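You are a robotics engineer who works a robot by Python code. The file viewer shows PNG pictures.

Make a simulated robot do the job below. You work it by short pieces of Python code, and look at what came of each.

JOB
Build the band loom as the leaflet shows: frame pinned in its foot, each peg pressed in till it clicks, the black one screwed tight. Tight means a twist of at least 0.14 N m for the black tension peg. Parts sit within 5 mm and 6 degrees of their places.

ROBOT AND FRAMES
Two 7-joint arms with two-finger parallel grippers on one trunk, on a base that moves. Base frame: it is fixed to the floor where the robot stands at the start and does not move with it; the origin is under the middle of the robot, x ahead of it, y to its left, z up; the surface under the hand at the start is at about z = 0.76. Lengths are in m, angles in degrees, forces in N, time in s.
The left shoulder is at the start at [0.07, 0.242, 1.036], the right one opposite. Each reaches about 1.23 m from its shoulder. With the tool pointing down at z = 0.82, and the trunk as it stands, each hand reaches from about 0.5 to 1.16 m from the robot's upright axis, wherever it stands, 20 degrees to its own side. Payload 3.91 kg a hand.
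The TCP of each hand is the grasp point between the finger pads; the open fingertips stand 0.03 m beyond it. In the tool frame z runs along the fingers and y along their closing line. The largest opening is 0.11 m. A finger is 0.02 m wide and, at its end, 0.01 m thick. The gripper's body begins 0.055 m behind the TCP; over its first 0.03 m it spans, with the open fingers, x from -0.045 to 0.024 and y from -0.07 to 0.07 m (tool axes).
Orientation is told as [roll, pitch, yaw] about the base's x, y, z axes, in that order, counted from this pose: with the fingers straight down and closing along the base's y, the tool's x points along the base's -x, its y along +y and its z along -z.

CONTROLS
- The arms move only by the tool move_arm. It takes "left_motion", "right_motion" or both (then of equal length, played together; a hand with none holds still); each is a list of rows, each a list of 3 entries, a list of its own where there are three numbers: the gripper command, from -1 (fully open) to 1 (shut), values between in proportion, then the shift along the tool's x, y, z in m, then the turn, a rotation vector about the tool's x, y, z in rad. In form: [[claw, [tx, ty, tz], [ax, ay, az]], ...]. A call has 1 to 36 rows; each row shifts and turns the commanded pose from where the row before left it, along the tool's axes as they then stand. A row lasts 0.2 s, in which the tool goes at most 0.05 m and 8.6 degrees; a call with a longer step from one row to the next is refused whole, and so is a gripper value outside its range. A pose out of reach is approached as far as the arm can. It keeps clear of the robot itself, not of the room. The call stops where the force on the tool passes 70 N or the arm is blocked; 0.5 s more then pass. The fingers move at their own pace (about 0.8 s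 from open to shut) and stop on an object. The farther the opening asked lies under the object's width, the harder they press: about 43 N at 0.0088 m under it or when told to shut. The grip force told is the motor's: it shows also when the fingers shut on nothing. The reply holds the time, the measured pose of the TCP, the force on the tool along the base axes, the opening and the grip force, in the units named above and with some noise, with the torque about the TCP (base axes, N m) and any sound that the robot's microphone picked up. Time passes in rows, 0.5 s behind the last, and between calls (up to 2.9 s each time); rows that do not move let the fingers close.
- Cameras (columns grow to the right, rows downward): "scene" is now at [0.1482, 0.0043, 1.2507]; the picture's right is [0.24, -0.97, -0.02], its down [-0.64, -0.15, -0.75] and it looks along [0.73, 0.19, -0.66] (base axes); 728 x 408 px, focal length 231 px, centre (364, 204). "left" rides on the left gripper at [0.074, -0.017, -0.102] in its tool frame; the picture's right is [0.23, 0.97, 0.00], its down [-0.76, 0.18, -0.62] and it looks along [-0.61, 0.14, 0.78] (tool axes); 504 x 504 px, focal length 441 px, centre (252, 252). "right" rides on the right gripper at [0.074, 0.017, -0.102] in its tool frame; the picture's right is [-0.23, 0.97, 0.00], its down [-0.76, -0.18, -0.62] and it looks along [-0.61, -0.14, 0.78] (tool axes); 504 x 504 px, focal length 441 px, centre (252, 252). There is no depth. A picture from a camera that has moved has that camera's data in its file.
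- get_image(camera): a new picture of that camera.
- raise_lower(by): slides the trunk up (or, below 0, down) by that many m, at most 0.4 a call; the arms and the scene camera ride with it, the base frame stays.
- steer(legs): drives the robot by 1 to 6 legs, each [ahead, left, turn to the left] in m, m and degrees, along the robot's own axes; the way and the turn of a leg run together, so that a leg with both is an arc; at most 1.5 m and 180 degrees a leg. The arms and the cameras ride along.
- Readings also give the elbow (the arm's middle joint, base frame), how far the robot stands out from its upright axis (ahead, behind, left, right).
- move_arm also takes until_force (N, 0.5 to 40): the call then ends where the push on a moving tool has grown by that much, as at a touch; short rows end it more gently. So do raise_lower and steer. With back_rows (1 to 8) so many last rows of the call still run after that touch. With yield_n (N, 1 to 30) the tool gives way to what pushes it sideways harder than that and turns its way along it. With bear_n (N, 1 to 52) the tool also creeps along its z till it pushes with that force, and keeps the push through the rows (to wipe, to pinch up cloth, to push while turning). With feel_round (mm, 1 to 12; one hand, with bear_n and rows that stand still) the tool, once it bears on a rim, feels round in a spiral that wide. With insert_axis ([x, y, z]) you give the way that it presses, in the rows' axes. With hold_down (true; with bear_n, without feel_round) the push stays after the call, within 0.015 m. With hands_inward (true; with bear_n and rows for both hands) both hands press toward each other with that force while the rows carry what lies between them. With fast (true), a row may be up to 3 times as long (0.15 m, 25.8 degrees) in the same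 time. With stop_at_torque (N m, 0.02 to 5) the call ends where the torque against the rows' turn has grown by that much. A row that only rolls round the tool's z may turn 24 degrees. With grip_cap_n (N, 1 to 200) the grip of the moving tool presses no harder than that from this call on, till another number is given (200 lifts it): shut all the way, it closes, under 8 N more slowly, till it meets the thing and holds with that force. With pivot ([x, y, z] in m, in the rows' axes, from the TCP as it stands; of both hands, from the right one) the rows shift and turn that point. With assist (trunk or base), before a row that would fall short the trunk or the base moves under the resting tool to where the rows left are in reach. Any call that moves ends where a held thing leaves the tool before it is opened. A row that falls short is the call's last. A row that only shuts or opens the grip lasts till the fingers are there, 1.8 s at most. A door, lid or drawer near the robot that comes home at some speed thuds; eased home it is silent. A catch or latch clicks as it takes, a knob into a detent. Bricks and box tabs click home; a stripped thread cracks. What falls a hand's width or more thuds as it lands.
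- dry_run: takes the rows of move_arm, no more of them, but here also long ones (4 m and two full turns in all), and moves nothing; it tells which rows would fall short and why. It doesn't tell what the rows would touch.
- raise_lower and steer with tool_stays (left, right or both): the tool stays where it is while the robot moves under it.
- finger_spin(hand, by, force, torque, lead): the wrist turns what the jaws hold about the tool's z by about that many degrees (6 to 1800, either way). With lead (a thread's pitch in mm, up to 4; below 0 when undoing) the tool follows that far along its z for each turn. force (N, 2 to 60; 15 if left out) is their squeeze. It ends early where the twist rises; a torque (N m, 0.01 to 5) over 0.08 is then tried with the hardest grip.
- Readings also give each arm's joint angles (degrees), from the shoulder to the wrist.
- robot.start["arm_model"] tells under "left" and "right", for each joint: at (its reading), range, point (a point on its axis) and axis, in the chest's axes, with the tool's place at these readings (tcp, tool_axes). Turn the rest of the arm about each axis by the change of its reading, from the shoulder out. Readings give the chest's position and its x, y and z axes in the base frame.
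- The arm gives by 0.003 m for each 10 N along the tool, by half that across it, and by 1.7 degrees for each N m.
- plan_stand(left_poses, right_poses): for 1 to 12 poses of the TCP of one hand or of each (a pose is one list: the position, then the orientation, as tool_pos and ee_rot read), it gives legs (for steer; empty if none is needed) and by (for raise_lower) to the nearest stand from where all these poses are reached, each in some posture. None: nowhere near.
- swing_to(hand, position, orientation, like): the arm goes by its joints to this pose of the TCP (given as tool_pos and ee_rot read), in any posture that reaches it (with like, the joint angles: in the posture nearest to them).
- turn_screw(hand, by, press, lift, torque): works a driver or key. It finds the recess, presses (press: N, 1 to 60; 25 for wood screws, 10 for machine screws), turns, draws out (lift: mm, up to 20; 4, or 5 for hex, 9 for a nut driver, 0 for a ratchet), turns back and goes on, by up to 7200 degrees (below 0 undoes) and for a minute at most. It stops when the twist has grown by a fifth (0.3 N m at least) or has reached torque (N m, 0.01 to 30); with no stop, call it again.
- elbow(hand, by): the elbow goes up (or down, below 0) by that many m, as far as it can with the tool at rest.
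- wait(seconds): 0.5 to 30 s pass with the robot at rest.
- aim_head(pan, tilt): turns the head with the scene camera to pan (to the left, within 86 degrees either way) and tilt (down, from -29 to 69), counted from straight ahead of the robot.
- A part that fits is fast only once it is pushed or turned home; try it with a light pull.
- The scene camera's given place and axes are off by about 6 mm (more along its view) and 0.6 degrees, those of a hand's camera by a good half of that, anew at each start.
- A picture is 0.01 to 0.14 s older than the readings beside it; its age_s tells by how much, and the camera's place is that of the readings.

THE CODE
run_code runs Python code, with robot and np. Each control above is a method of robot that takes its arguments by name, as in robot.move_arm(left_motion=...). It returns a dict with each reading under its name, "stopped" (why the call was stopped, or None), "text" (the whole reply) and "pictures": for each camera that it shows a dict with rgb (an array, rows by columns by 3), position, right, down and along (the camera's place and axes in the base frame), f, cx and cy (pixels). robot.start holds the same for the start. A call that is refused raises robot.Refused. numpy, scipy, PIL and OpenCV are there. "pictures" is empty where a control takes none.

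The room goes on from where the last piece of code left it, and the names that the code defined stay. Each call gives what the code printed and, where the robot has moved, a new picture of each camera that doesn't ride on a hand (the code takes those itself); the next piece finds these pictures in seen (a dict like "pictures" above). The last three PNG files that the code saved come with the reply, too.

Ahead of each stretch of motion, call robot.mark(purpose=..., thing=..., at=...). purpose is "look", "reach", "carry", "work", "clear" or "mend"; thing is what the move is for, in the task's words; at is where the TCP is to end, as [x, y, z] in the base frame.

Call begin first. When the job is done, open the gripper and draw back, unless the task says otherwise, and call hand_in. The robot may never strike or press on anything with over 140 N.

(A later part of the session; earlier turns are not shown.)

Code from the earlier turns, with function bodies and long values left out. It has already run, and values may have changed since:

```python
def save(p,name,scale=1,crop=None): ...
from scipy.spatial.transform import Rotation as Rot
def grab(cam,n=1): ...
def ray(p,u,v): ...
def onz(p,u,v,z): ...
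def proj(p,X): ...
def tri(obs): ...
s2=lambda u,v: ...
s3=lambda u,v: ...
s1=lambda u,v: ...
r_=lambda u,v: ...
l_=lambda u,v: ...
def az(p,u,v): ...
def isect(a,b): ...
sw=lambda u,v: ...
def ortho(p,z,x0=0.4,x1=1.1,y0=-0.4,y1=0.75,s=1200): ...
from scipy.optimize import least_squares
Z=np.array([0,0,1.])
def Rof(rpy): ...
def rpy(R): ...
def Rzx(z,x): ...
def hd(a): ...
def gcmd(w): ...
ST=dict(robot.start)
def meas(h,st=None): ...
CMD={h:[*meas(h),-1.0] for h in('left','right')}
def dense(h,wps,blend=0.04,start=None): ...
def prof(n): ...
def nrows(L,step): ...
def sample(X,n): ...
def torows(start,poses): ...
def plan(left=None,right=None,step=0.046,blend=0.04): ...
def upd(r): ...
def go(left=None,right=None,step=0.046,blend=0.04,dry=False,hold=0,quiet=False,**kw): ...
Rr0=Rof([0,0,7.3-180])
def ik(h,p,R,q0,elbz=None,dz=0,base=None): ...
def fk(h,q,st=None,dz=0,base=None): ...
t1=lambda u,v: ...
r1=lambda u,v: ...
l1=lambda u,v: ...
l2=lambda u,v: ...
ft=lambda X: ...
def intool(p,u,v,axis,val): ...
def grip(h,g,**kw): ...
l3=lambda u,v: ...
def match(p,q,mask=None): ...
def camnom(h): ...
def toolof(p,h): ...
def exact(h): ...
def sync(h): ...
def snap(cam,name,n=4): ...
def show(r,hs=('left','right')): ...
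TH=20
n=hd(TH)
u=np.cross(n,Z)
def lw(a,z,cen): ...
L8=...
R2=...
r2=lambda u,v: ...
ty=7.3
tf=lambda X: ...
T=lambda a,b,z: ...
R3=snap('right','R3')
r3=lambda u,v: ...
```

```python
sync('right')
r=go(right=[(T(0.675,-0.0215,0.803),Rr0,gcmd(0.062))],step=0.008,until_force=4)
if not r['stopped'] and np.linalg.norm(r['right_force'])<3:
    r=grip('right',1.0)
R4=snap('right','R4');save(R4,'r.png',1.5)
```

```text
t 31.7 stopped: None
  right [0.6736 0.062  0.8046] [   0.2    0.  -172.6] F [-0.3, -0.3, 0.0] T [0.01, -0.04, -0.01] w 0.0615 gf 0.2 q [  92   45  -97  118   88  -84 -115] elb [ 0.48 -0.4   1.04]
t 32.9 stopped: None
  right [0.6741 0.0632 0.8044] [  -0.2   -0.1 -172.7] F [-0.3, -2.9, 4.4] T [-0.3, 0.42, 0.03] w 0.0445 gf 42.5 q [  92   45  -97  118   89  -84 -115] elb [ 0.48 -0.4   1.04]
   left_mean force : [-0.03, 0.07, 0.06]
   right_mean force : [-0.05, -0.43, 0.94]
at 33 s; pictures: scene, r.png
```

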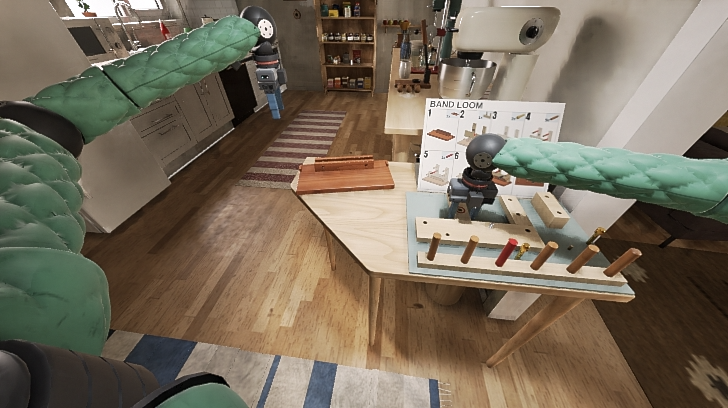

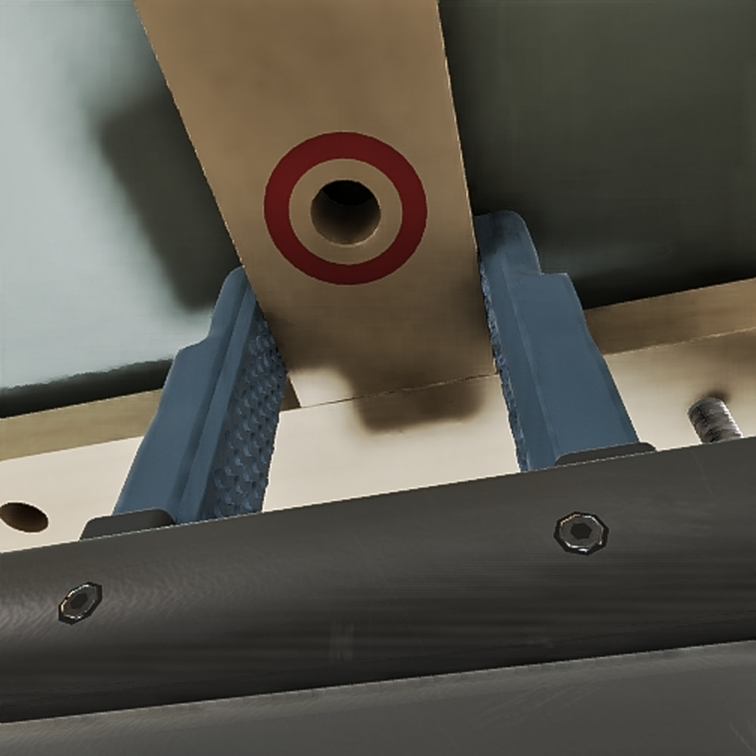

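```python
l8=lambda u_,v:(L8,u_/2,v/2)
sc=np.array([0.8607,0.4753,0]);
lf=lambda X:np.array([(X-sc)@u,(X-sc)@n,X[2]])
for z in(0.806,0.811):
    print(z,[lf(onz(*l8(*p),z)) for p in[(371,320),(402,325),(446,336),(477,343),(328,593),(352,597),(388,603),(413,606)]])
for z in(0.776,0.78):print(z,[lf(onz(*l8(*p),z)) for p in[(380,284),(408,289),(452,300),(482,306),(555,172),(107,67)]])
for z in(0.785,0.79):print(z,'stop',[lf(onz(*l8(*p),z)) for p in[(421,176),(488,191),(424,154),(492,170)]])
Rn=Rzx(n,Z)
fpos=sc-0.027*u-0.0215*n
p0=CMD['right'][0]
W=[(p0+Z*0.09,Rr0),(np.array([0.73,0.27,0.98]),Rzx(hd(16)-0.35*Z,Z)),(fpos-0.02*n+Z*0.965,Rn),(fpos+Z*0.925,Rn)]
P=go(right=W,dry=True,step=0.04,blend=0.04)
```

```text
0.806 [array([-0.1092, -0.0229,  0.806 ]), array([-0.1099, -0.0108,  0.806 ]), array([-0.1092,  0.0069,  0.806 ]), array([-0.109 ,  0.0194,  0.806 ]), array([ 0.0425, -0.0229,  0.806 ]), array([ 0.0425, -0.011 ,  0.806 ]), array([0.0425, 0.007 , 0.806 ]), array([0.0417, 0.0195, 0.806 ])]
0.811 [array([-0.1119, -0.0227,  0.811 ]), array([-0.1125, -0.0108,  0.811 ]), array([-0.1118,  0.0066,  0.811 ]), array([-0.1117,  0.019 ,  0.811 ]), array([ 0.0375, -0.0227,  0.811 ]), array([ 0.0375, -0.011 ,  0.811 ]), array([0.0375, 0.0067, 0.811 ]), array([0.0367, 0.019 , 0.811 ])]
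0.776 [array([-0.1106, -0.0229,  0.776 ]), array([-0.1111, -0.0112,  0.776 ]), array([-0.1105,  0.0076,  0.776 ]), array([-0.1108,  0.0205,  0.776 ]), array([-0.1716,  0.0357,  0.776 ]), array([-0.1701, -0.13  ,  0.776 ])]
0.78 [array([-0.1125, -0.0228,  0.78  ]), array([-0.113 , -0.0112,  0.78  ]), array([-0.1124,  0.0074,  0.78  ]), array([-0.1127,  0.0201,  0.78  ]), array([-0.1728,  0.0351,  0.78  ]), array([-0.1713, -0.1286,  0.78  ])]
0.785 stop [array([-0.1613, -0.0139,  0.785 ]), array([-0.1616,  0.0117,  0.785 ]), array([-0.1694, -0.0142,  0.785 ]), array([-0.1696,  0.0114,  0.785 ])]
0.79 stop [array([-0.1629, -0.0139,  0.79  ]), array([-0.1633,  0.0114,  0.79  ]), array([-0.171 , -0.0142,  0.79  ]), array([-0.1711,  0.0111,  0.79  ])]
22 rows; every row is in reach
at 33 s; pictures: scene
```

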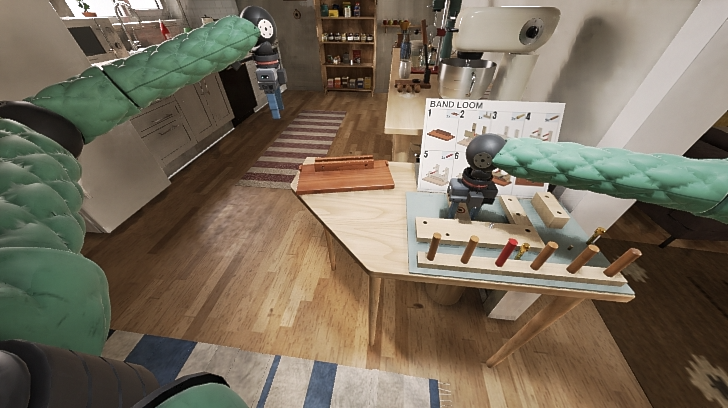

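```python
robot.mark(purpose='carry',thing='frame',at=(fpos+Z*0.877).tolist())
W[-1]=(fpos-0.002*n-0.002*u+Z*0.924,Rn)
r=go(right=W,step=0.034,blend=0.04)
R5=snap('right','R5');save(R5,'r.png',1.5)
L9=snap('left','L9');save(L9,'l.png',2)
S3=snap('scene','S3',6);save(S3,'s.png',6,(270,80,450,220))
```

```text
t 39.0 stopped: None
  right [0.8292 0.4938 0.9255] [-97.   89.7 103.1] F [0.2, -0.2, -5.2] T [0.22, 0.15, 0.01] w 0.0445 gf 42.8 q [  89    7 -100   97   -7  -71  -80] elb [ 0.61 -0.06  1.02]
at 39 s; pictures: scene, r.png, l.png, s.png
```

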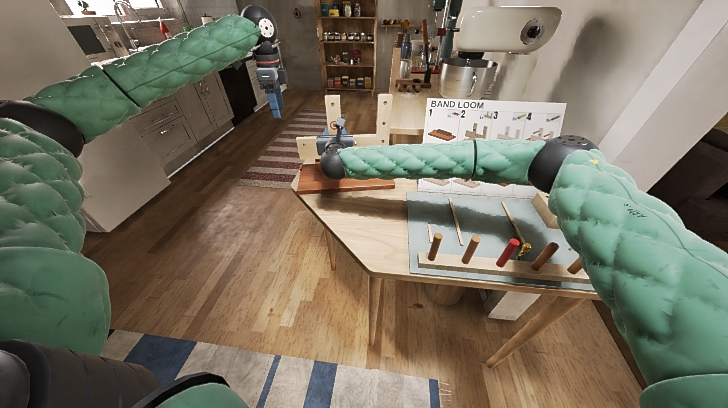

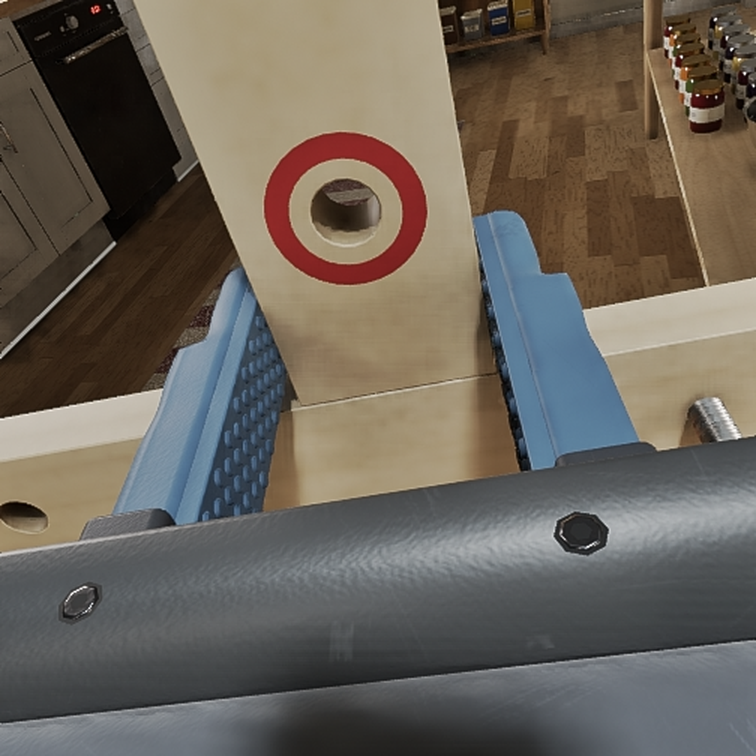

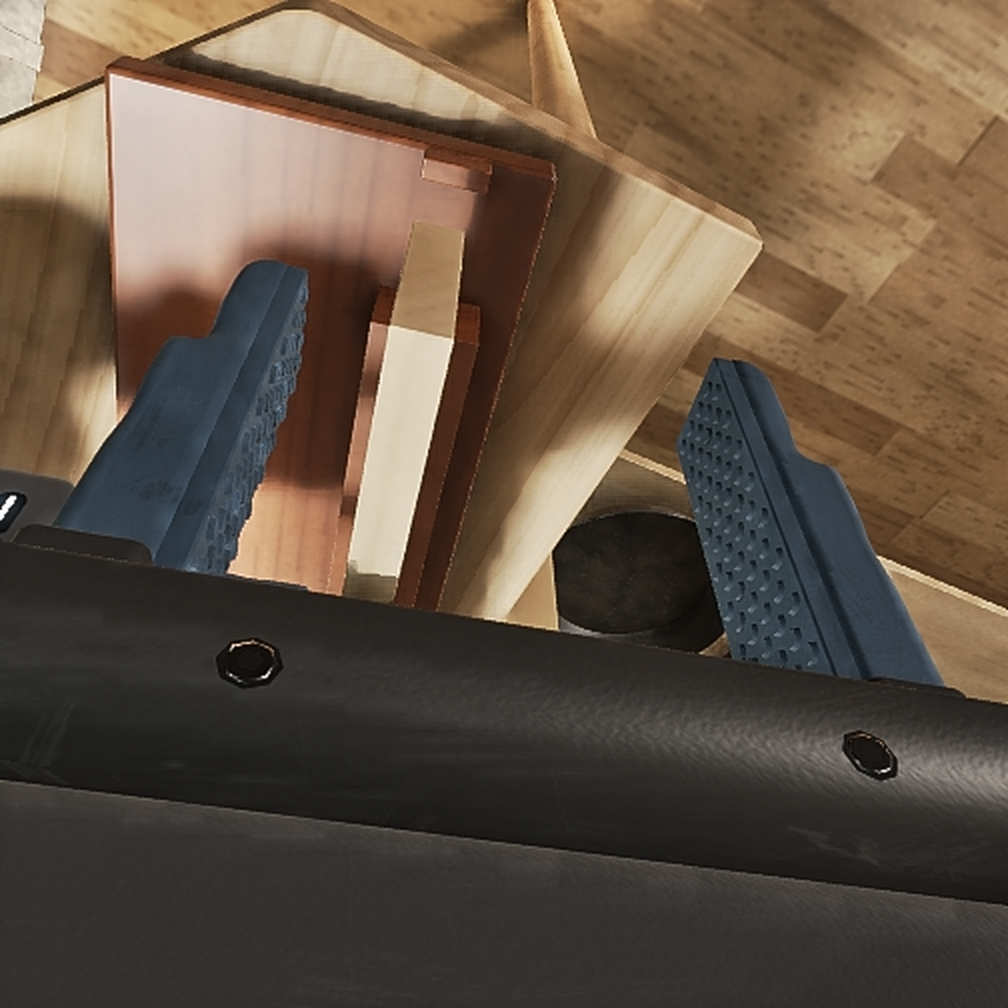

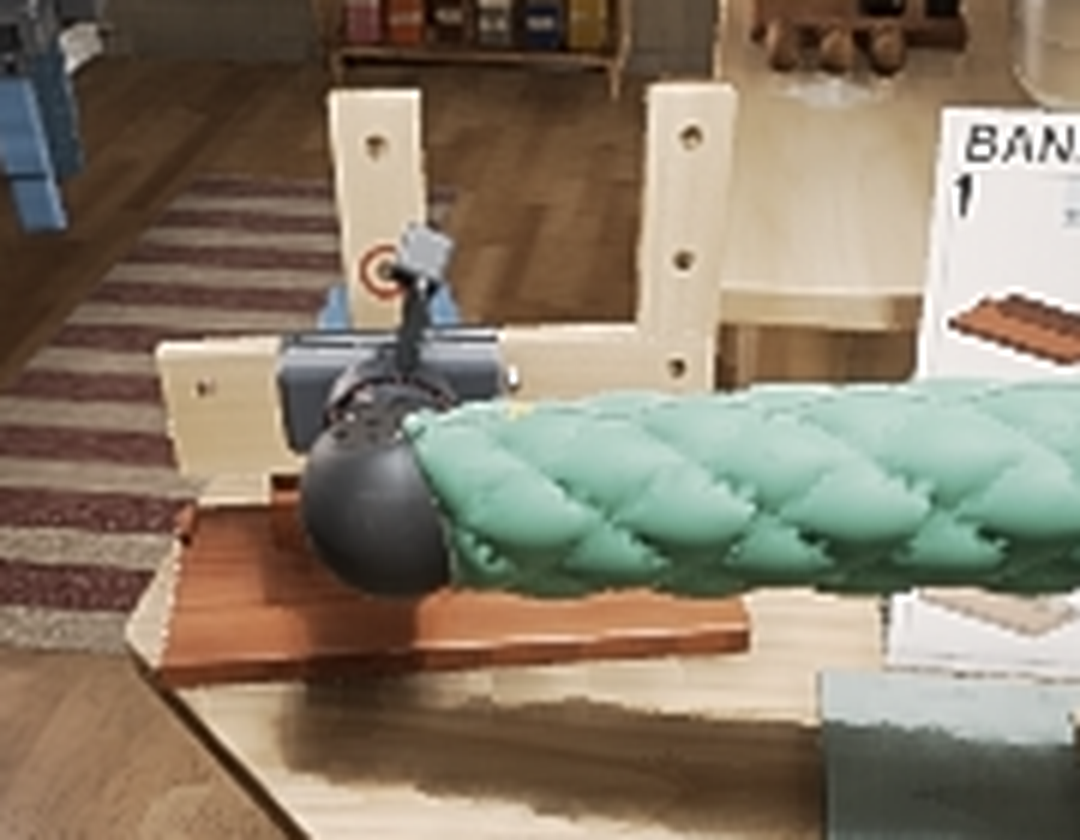

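```python
from scipy.ndimage import map_coordinates, gaussian_filter
def edge(p,a,b,w=2.5,N=30):
    a=np.array(a,float);b=np.array(b,float);d=(b-a)/np.linalg.norm(b-a);m=np.array([-d[1],d[0]]);im=p['rgb'];s=np.arange(-w,w+.01,0.1);pts=[]
    for f in np.linspace(0.08,0.92,N):
        c=a+(b-a)*f;xy=c+s[:,None]*m
        pr=np.stack([map_coordinates(im[...,k],[xy[:,1]-.5,xy[:,0]-.5],order=1) for k in range(3)],1)
        g=np.linalg.norm(gaussian_filter(pr,(5,0),order=(1,0),mode='nearest'),axis=1);pts.append((f,s[np.argmax(g)]))
    pts=np.array(pts);o=least_squares(lambda x:x[0]+x[1]*pts[:,0]-pts[:,1],[np.median(pts[:,1]),0],loss='cauchy',f_scale=0.2).x
    return a+m*o[0],b+m*(o[0]+o[1])
for nm,P_,a,b,z in [('slotF',L8,(402,325),(352,597),.811),('slotB',L8,(446,336),(388,603),.811),('outF',L8,(371,320),(328,593),.811),('outB',L8,(477,343),(413,606),.811),('outF9',L9,(371,320),(328,593),.811),('outB9',L9,(477,343),(413,606),.811),('topF',L9,(389,323),(349,562),.905),('topB',L9,(453,338),(405,578),.905),('topL',L9,(389,323),(453,338),.905),('botL',L9,(415,222),(464,230),.827)]:
    e=edge(P_,np.array(a)/2,np.array(b)/2);print(nm,[lf(onz(P_,*x,z)) for x in e])
for a,b in[((415,222),(389,323)),((464,230),(453,338))]:
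    e=edge(L9,np.array(a)/2,np.array(b)/2);print(lf(onz(L9,*e[0],.827)),lf(onz(L9,*e[1],.905)))
print(lf(L9['position']),lf(R5['tp']),np.degrees(Rot.from_matrix(Rn.T@R5['tR']).as_rotvec()))
```

```text
slotF [array([-0.1125, -0.0107,  0.811 ]), array([ 0.0375, -0.0113,  0.811 ])]
slotB [array([-0.1118,  0.0078,  0.811 ]), array([0.0375, 0.0071, 0.811 ])]
outF [array([-0.1119, -0.0225,  0.811 ]), array([ 0.0375, -0.0235,  0.811 ])]
outB [array([-0.1116,  0.0198,  0.811 ]), array([0.0367, 0.0191, 0.811 ])]
outF9 [array([-0.1123, -0.0227,  0.811 ]), array([ 0.0366, -0.0233,  0.811 ])]
outB9 [array([-0.1121,  0.0198,  0.811 ]), array([0.0357, 0.0193, 0.811 ])]
topF [array([-0.1618, -0.0133,  0.905 ]), array([-0.0737, -0.0137,  0.905 ])]
topB [array([-0.1614,  0.0043,  0.905 ]), array([-0.0709,  0.0041,  0.905 ])]
topL [array([-0.1613, -0.0135,  0.905 ]), array([-0.161,  0.004,  0.905])]
botL [array([-0.1607, -0.0125,  0.827 ]), array([-0.161 ,  0.0042,  0.827 ])]
[-0.1602 -0.013   0.827 ] [-0.1618 -0.0132  0.905 ]
[-0.1613  0.0047  0.827 ] [-0.1614  0.0043  0.905 ]
[-0.274  -0.0085  1.1198] [-0.0282 -0.0233  0.9255] [0.0589 0.0312 0.2567]
at 39 s; pictures: none, as the robot has not moved
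```

```python
LF=lambda a,b,z:sc+a*u+b*n+Z*z
sync('right');Rf=CMD['right'][1]
r=go(right=[(LF(-0.0275,-0.0204,0.914),Rf)],step=0.008)
L10=snap('left','L10');zt=exact('right')[0][2]-0.0205
print(lf(exact('right')[0]))
def projL(P_,*X):return proj(P_,LF(*X))
for nm,a,b in[('F',(-0.161,-0.0104,zt),(-0.075,-0.0108,zt)),('B',(-0.161,0.0072,zt),(-0.075,0.007,zt)),('L',(-0.1605,-0.0104,zt),(-0.1605,0.007,zt)),('oF',(-0.112,-0.0226,.811),(0.036,-0.0234,.811)),('oB',(-0.112,0.0198,.811),(0.036,0.0192,.811))]:
    e=edge(L10,projL(L10,*a),projL(L10,*b),w=4);print(nm,[lf(onz(L10,*x,a[2])) for x in e])
save(L10,'l.png',4,(130,50,300,320))
```

```text
t 39.8 stopped: None
  right [0.8319 0.4944 0.9135] [-112.6   89.7   87.3] F [1.2, 0.1, -5.4] T [0.18, 0.12, -0.01] w 0.0445 gf 43.2 q [  88    6 -100   97   -8  -71  -79] elb [ 0.61 -0.07  1.01]
[-0.0278 -0.0206  0.9135]
F [array([-0.161 , -0.0117,  0.893 ]), array([-0.075 , -0.0121,  0.893 ])]
B [array([-0.161,  0.006,  0.893]), array([-0.0751,  0.0057,  0.893 ])]
L [array([-0.1606, -0.0104,  0.893 ]), array([-0.1605,  0.007 ,  0.893 ])]
oF [array([-0.112 , -0.0226,  0.811 ]), array([ 0.036 , -0.0234,  0.811 ])]
oB [array([-0.112 ,  0.0198,  0.811 ]), array([0.036 , 0.0192, 0.811 ])]
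at 40 s; pictures: scene, l.png
```

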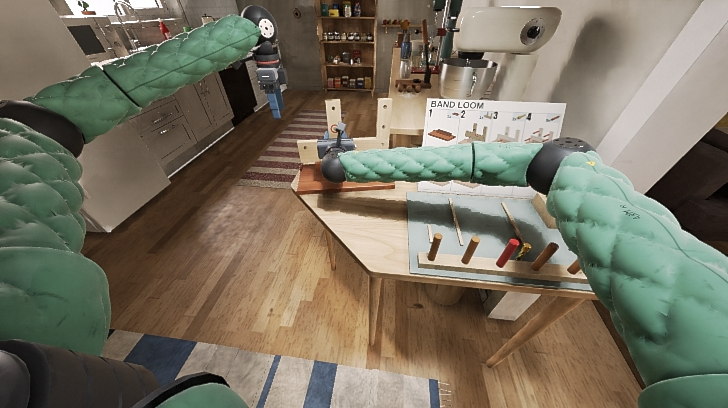

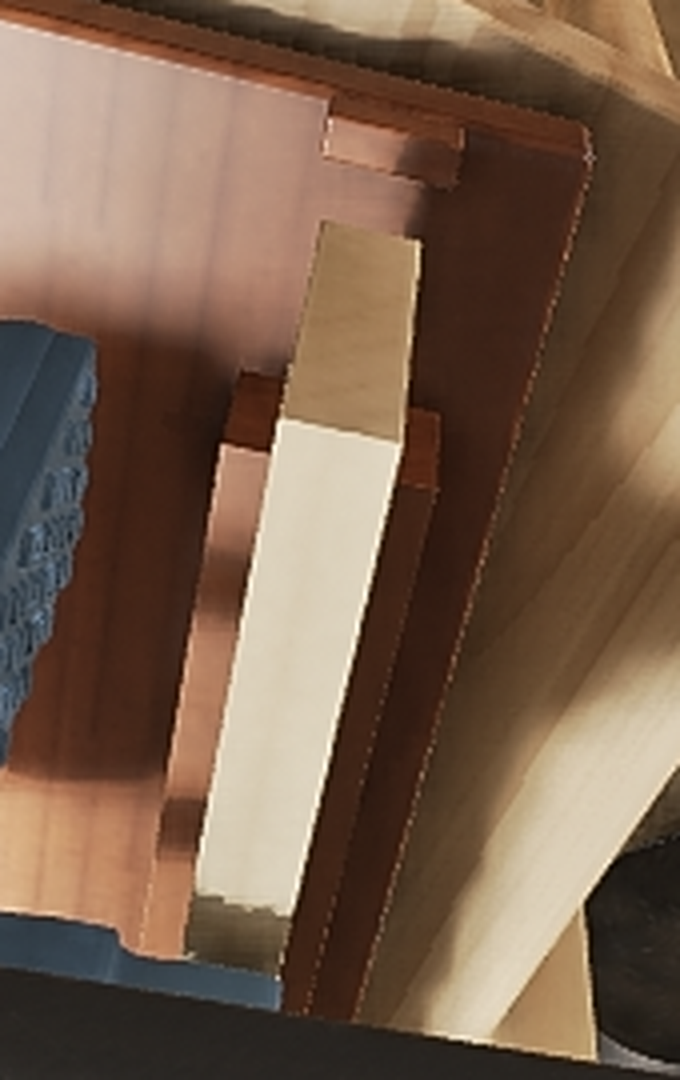

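```python
cs=[]
for a,b in[((322,222),(281,416)),((420,240),(401,443))]:
    e=edge(L10,np.array(a)/4+[130,50],np.array(b)/4+[130,50]);cs.append(lf(onz(L10,*e[0],.815)));print(cs[-1],lf(onz(L10,*e[1],.893)))
dn=-0.0014-np.mean(cs,0)[1];print(dn)
p=CMD['right'][0]+dn*n
r=go(right=[(p-Z*0.001,None),(p-Z*0.042,None)],step=0.004,blend=0.001,until_force=6)
print(lf(exact('right')[0]))
L11=snap('left','L11');save(L11,'l.png',4,(130,50,300,320))
```

```text
[-0.1598 -0.0114  0.815 ] [-0.1608 -0.0117  0.893 ]
[-0.1607  0.0064  0.815 ] [-0.1606  0.0059  0.893 ]
0.0011303679530160042
t 42.3 stopped: stopped in row 10 (right hand): the force on the tool changed by as much as was asked; the commanded pose now lies on the row's line, as far along as the tool got
  right [0.8323 0.4943 0.8871] [ 96.2  89.2 -63.8] F [1.2, 0.0, -2.8] T [-0.12, 0.02, 0.01] w 0.0445 gf 43.3 q [  86    6 -101   96  -10  -71  -78] elb [ 0.61 -0.06  0.99]
[-0.0276 -0.0202  0.8871]
at 42 s; pictures: scene, l.png
```

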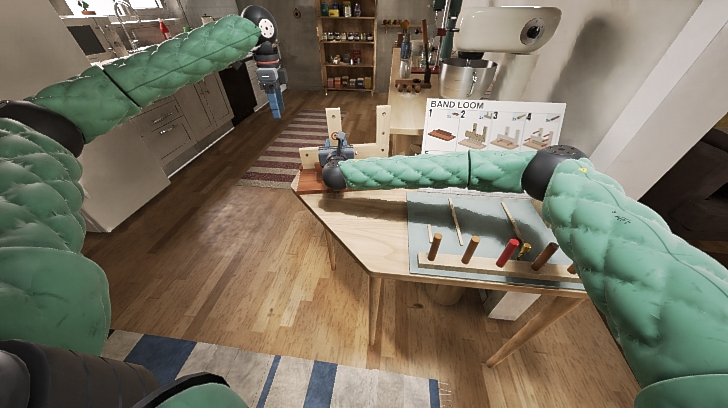

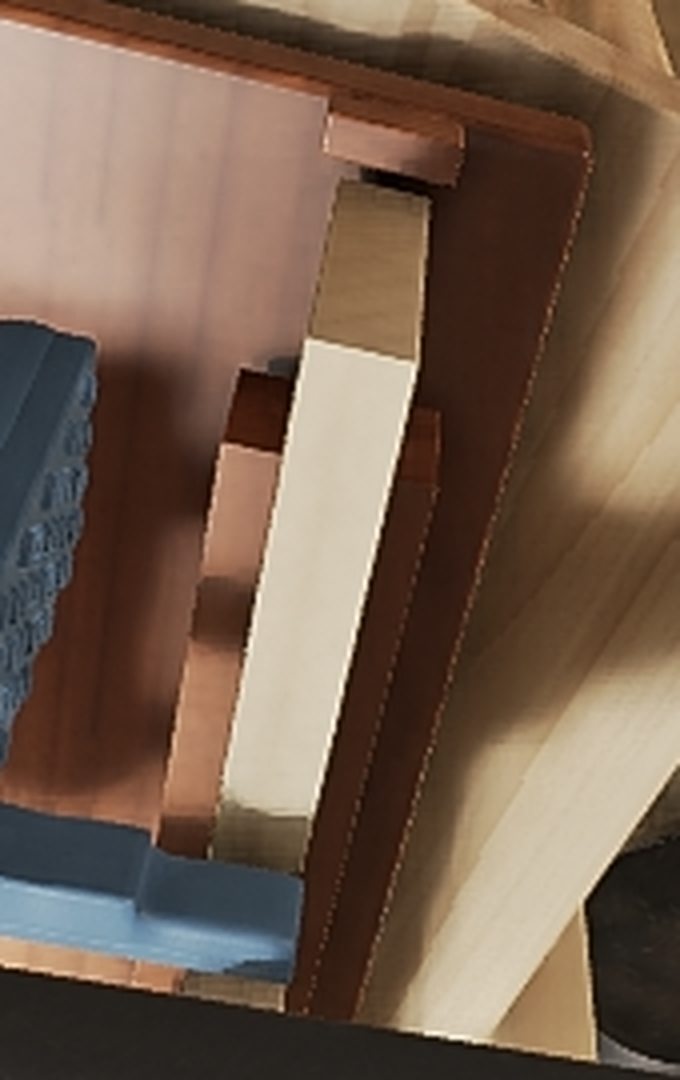

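```python
cc=lambda a:np.array(a)/4+[130,50]
e1=[lf(onz(L11,*x,.789)) for x in edge(L11,cc((342,180)),cc((430,197)),w=1.5)];e2=[lf(onz(L11,*x,.789)) for x in edge(L11,cc((322,156)),cc((457,186)),w=1.5)]
print(e1,e2);gap=np.mean(e1,0)[0]-np.mean(e2,0)[0];print(gap)
p=CMD['right'][0]-(gap-0.0007)*u
r=go(right=[(p+Z*0.001,Rf),(p-Z*0.016,Rf)],step=0.002,blend=0.001,until_force=7)
print(lf(exact('right')[0]))
L12=snap('left','L12');save(L12,'l.png',4,(130,50,300,320))
```

```text
[array([-0.1577, -0.0074,  0.789 ]), array([-0.1577,  0.0094,  0.789 ])] [array([-0.1613, -0.0118,  0.789 ]), array([-0.1605,  0.0139,  0.789 ])]
0.00323322951229707
t 44.4 stopped: stopped in row 8 (right hand): the force on the tool changed by as much as was asked; the commanded pose now lies on the row's line, as far along as the tool got
  right [0.8321 0.4957 0.8858] [105.9  89.  -54. ] F [-0.7, 0.6, -3.0] T [-0.29, -0.12, 0.22] w 0.0445 gf 42.7 q [  86    6 -101   95  -10  -71  -79] elb [ 0.61 -0.06  0.99]
[-0.0289 -0.0199  0.8858]
at 44 s; pictures: scene, l.png
```

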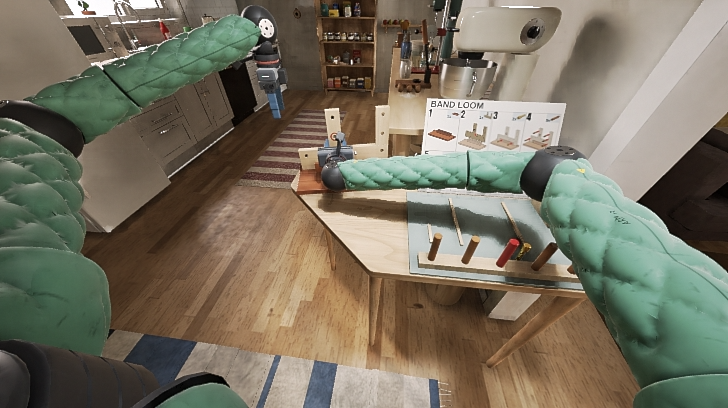

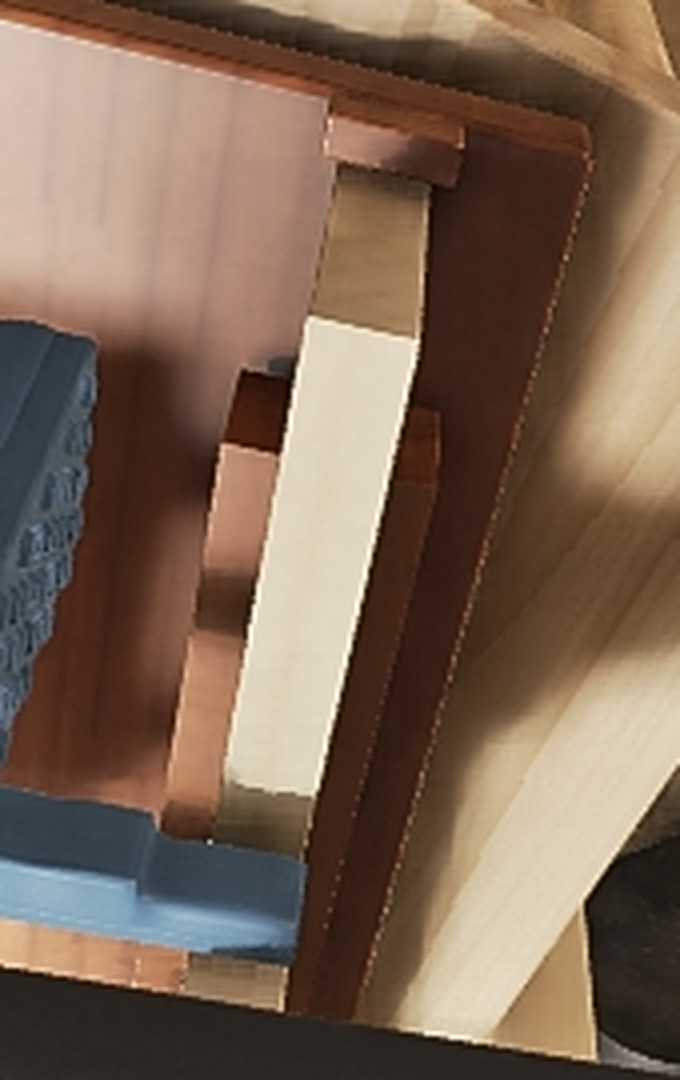

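```python
print(np.degrees(Rot.from_matrix(Rn.T@CMD['right'][1]).as_rotvec()))
p=CMD['right'][0]-0.0028*u
r=go(right=[(p+Z*0.0005,None)],step=0.001,until_force=4)
print(lf(exact('right')[0]),np.degrees(Rot.from_matrix(Rn.T@exact('right')[1]).as_rotvec()))
L13=snap('left','L13');save(L13,'l.png',4,(130,50,300,320))
```

```text
[ 0.0805  0.2813 -0.9831]
t 46.3 stopped: stopped in row 5 (right hand): the force on the tool changed by as much as was asked; the commanded pose now lies on the row's line, as far along as the tool got
  right [0.8308 0.4992 0.887 ] [ 99.9  89.2 -60.1] F [0.8, -0.5, -5.1] T [0.09, 0.15, 0.0] w 0.0445 gf 43.6 q [  86    6 -101   95  -10  -71  -79] elb [ 0.61 -0.06  0.99]
[-0.0327 -0.0199  0.887 ] [-0.0294  0.1393 -0.8   ]
at 46 s; pictures: scene, l.png
```

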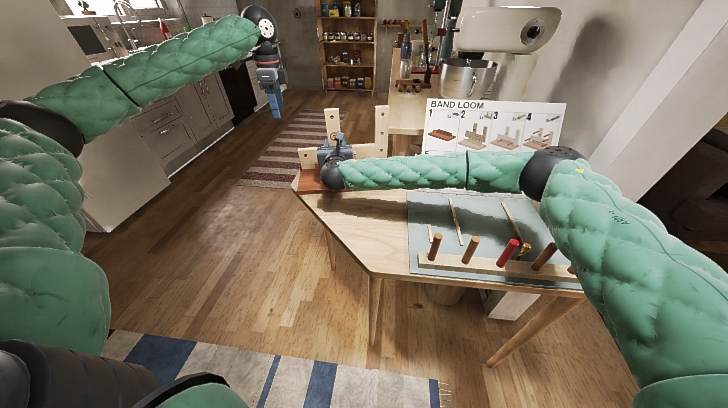

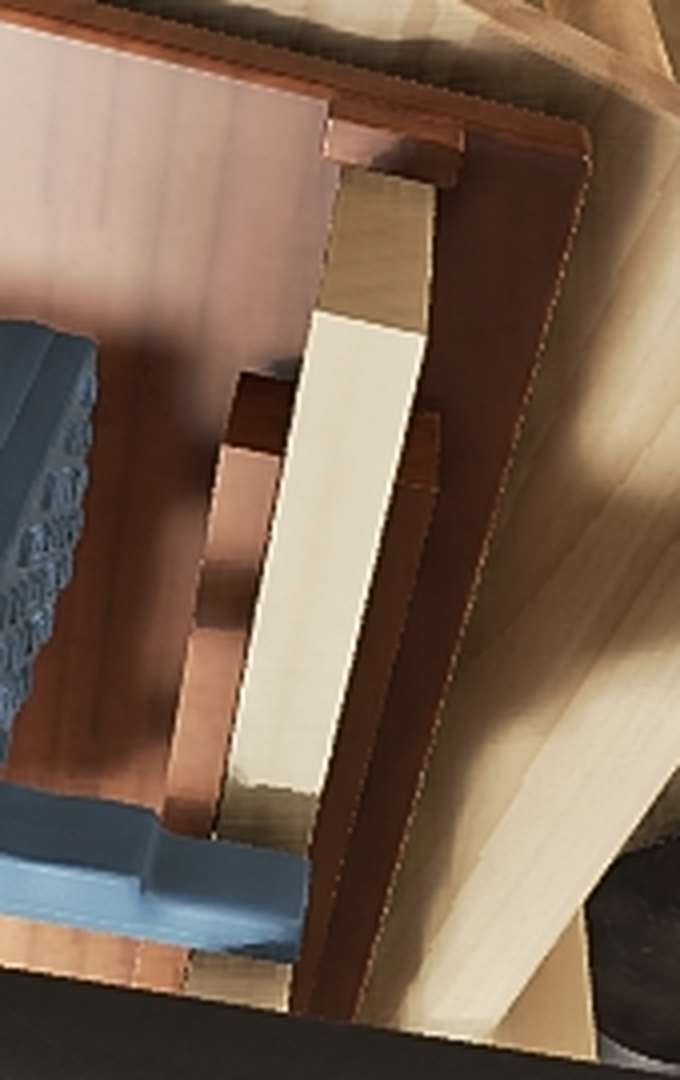

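```python
p=CMD['right'][0]
r=go(right=[(p+0.0012*u-Z*0.015,Rzx(n,Z)@Rot.from_euler('z',-0.1,degrees=True).as_matrix())],step=0.002,until_force=8)
print(lf(exact('right')[0]),np.degrees(Rot.from_matrix(Rn.T@exact('right')[1]).as_rotvec()))
L13=snap('left','L13');save(L13,'l.png',4,(130,50,300,320))
```

```text
t 48.4 stopped: stopped in row 8 (right hand): the force on the tool changed by as much as was asked; the commanded pose now lies on the row's line, as far along as the tool got
  right [0.8322 0.4975 0.8801] [113.4  89.7 -46.8] F [1.3, -1.9, -2.7] T [0.14, 0.15, 0.04] w 0.0445 gf 43.0 q [  86    6 -101   95  -10  -71  -78] elb [ 0.61 -0.06  0.98]
[-0.0306 -0.0191  0.8801] [-0.1835  0.1279 -0.2966]
at 48 s; pictures: scene, l.png
```

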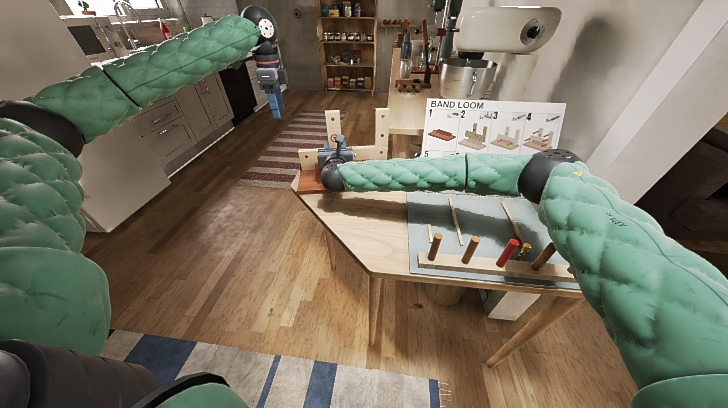

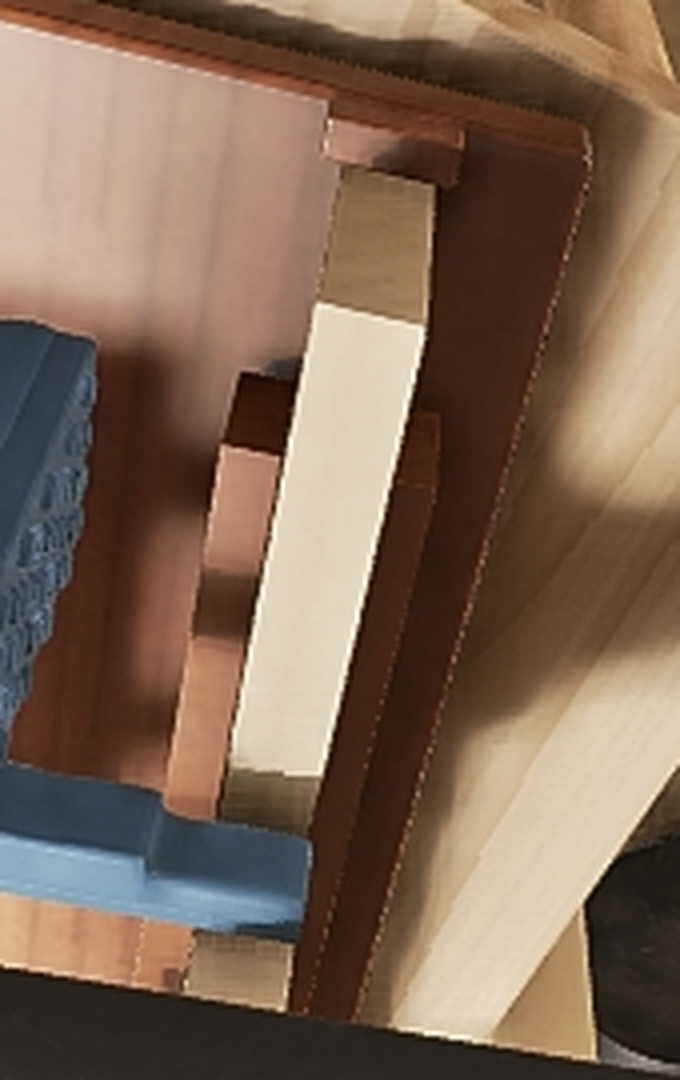

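```python
robot.mark(purpose='work',thing='frame',at=CMD['right'][0].tolist())
r=go(right=[(CMD['right'][0]-Z*0.002,None)],step=0.002)
framegrip=exact('right');print(lf(framegrip[0]))
robot.mark(purpose='clear',thing='frame',at=(CMD['right'][0]-0.07*n).tolist())
r=grip('right',gcmd(0.062))
R6=snap('right','R6');save(R6,'r.png',1.5)
AL=30
def Rpin(azim,al=AL):
    c_,s_=np.cos(np.radians(al)),np.sin(np.radians(al));m=-hd(azim);return Rzx(-Z*c_+m*s_,-Z*s_-m*c_)
pin1=np.array([0.571,-0.067,0.812]);Rp1=Rpin(0)
q=ST['right_joint angles']
for a in(7,-10,-25):print(a,ik('right',pin1-0.024*Rpin(a)[:,2],Rpin(a),[95,55,-100,120,110,-90,-120],elbz=1.05))
for a in(-83,-110):print(a,ik('right',np.array([0.673,-0.266,0.812])-0.024*Rpin(a)[:,2],Rpin(a),[95,70,-100,120,110,-90,-50],elbz=1.05))
sync('right');sync('left')
Rp1=Rpin(-5)
WR=[(CMD['right'][0]-0.06*n+Z*0.005,Rn,gcmd(0.062)),([0.66,0.22,0.94],Rzx(hd(10)-Z,Z),gcmd(0.05)),(pin1-0.11*Rp1[:,2]+Z*0.02+[0,0.03,0],Rp1,gcmd(0.04)),(pin1-0.065*Rp1[:,2],Rp1,gcmd(0.04))]
Rl=Rof([0,0,TH])
WL=[(LF(-0.12,0.0,1.06),Rof([0,0,TH-45]),gcmd(0.07)),(LF(-0.031,0,1.045),Rl,gcmd(0.07))]
P=go(right=WR,left=WL,dry=True)
```

```text
t 48.9 stopped: None
  right [0.8321 0.4973 0.8799] [161.7  89.6   1.6] F [1.3, -3.8, -2.0] T [0.27, 0.14, -0.06] w 0.0445 gf 42.8 q [  85    6 -101   95  -11  -71  -78] elb [ 0.61 -0.06  0.98]
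[-0.0304 -0.0194  0.8799]
t 49.9 stopped: None
  right [0.8318 0.4977 0.8801] [154.8  89.6  -5.4] F [-0.6, 0.4, -0.1] T [-0.04, 0.02, 0.0] w 0.0617 gf 0.1 q [  85    6 -101   95  -11  -71  -78] elb [ 0.61 -0.06  0.98]
   left_mean force : [-0.56, 0.31, -0.26]
   right_mean force : [0.5, -0.8, -1.64]
7 (array([  93.,   57.,  -98.,  118.,  113., -102., -125.]), 0.0, array([ 0.4 , -0.47,  1.05]))
-10 (array([  94.,   60.,  -99.,  118.,  117.,  -96., -112.]), 0.0, array([ 0.38, -0.49,  1.05]))
-25 (array([  94.,   63.,  -99.,  119.,  118.,  -89., -101.]), 0.0, array([ 0.36, -0.5 ,  1.05]))
-83 (array([  98.,   78., -103.,  105.,  119.,  -75.,  -76.]), 0.0, array([ 0.22, -0.56,  1.05]))
-110 (array([ 103.,   83., -108.,  111.,  112.,  -63.,  -48.]), 0.0, array([ 0.18, -0.57,  1.05]))
21 rows; every row is in reach
at 50 s; pictures: scene, r.png
```

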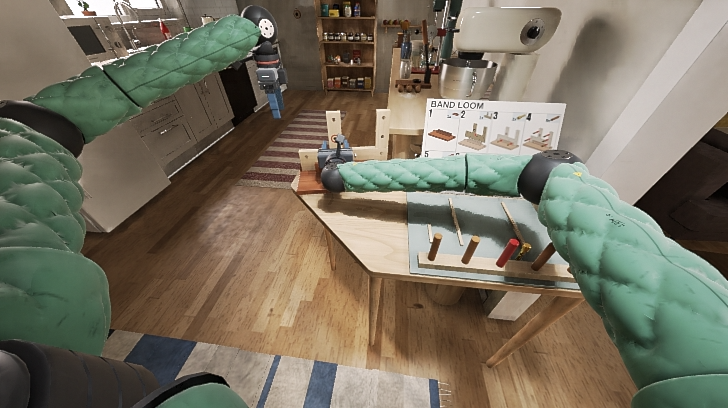

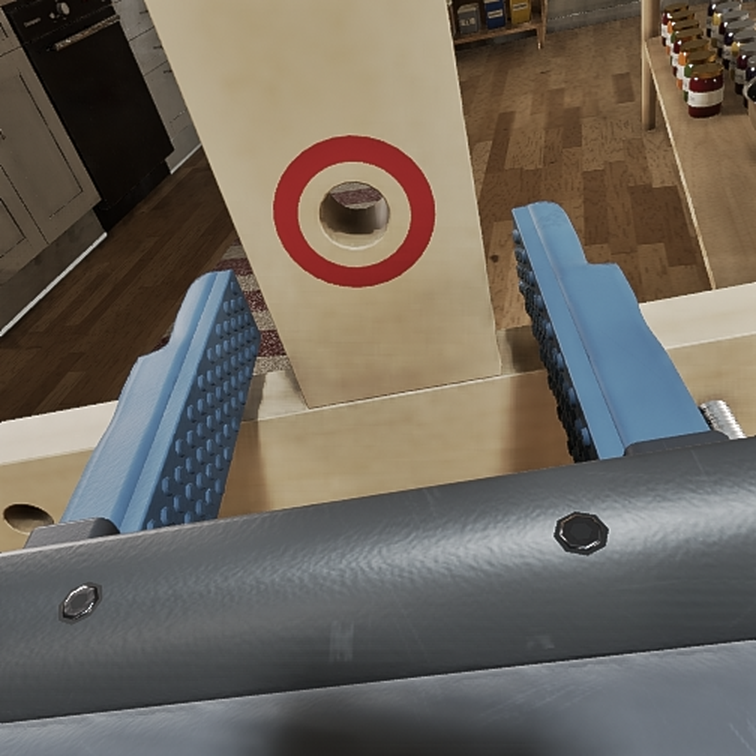

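```python
robot.mark(purpose='reach',thing='first brass pin',at=(pin1-0.024*Rp1[:,2]).tolist())
r=go(right=WR,left=WL,step=0.04)
R7=snap('right','R7');save(R7,'r.png',2)
L14=snap('left','L14');save(L14,'l.png',2)
S4=snap('scene','S4',6);save(S4,'s.png',6,(270,80,450,220))
```

```text
t 55.8 stopped: None
  left [0.8485 0.5029 1.047 ] [ 0.3  0.1 20.1] F [0.2, 0.0, 0.1] T [-0.03, 0.0, 0.01] w 0.0698 gf 0.1 q [ 100   46  -82   88   96 -105   64] elb [0.47 0.81 1.11]
  right [ 0.6051 -0.0704  0.8691] [  0.2 -30.  175.2] F [0.7, -0.4, 0.7] T [0.0, -0.02, 0.01] w 0.0407 gf 0.1 q [  87   58  -86  115  116 -105 -114] elb [ 0.39 -0.48  1.02]
at 56 s; pictures: scene, r.png, l.png, s.png
```

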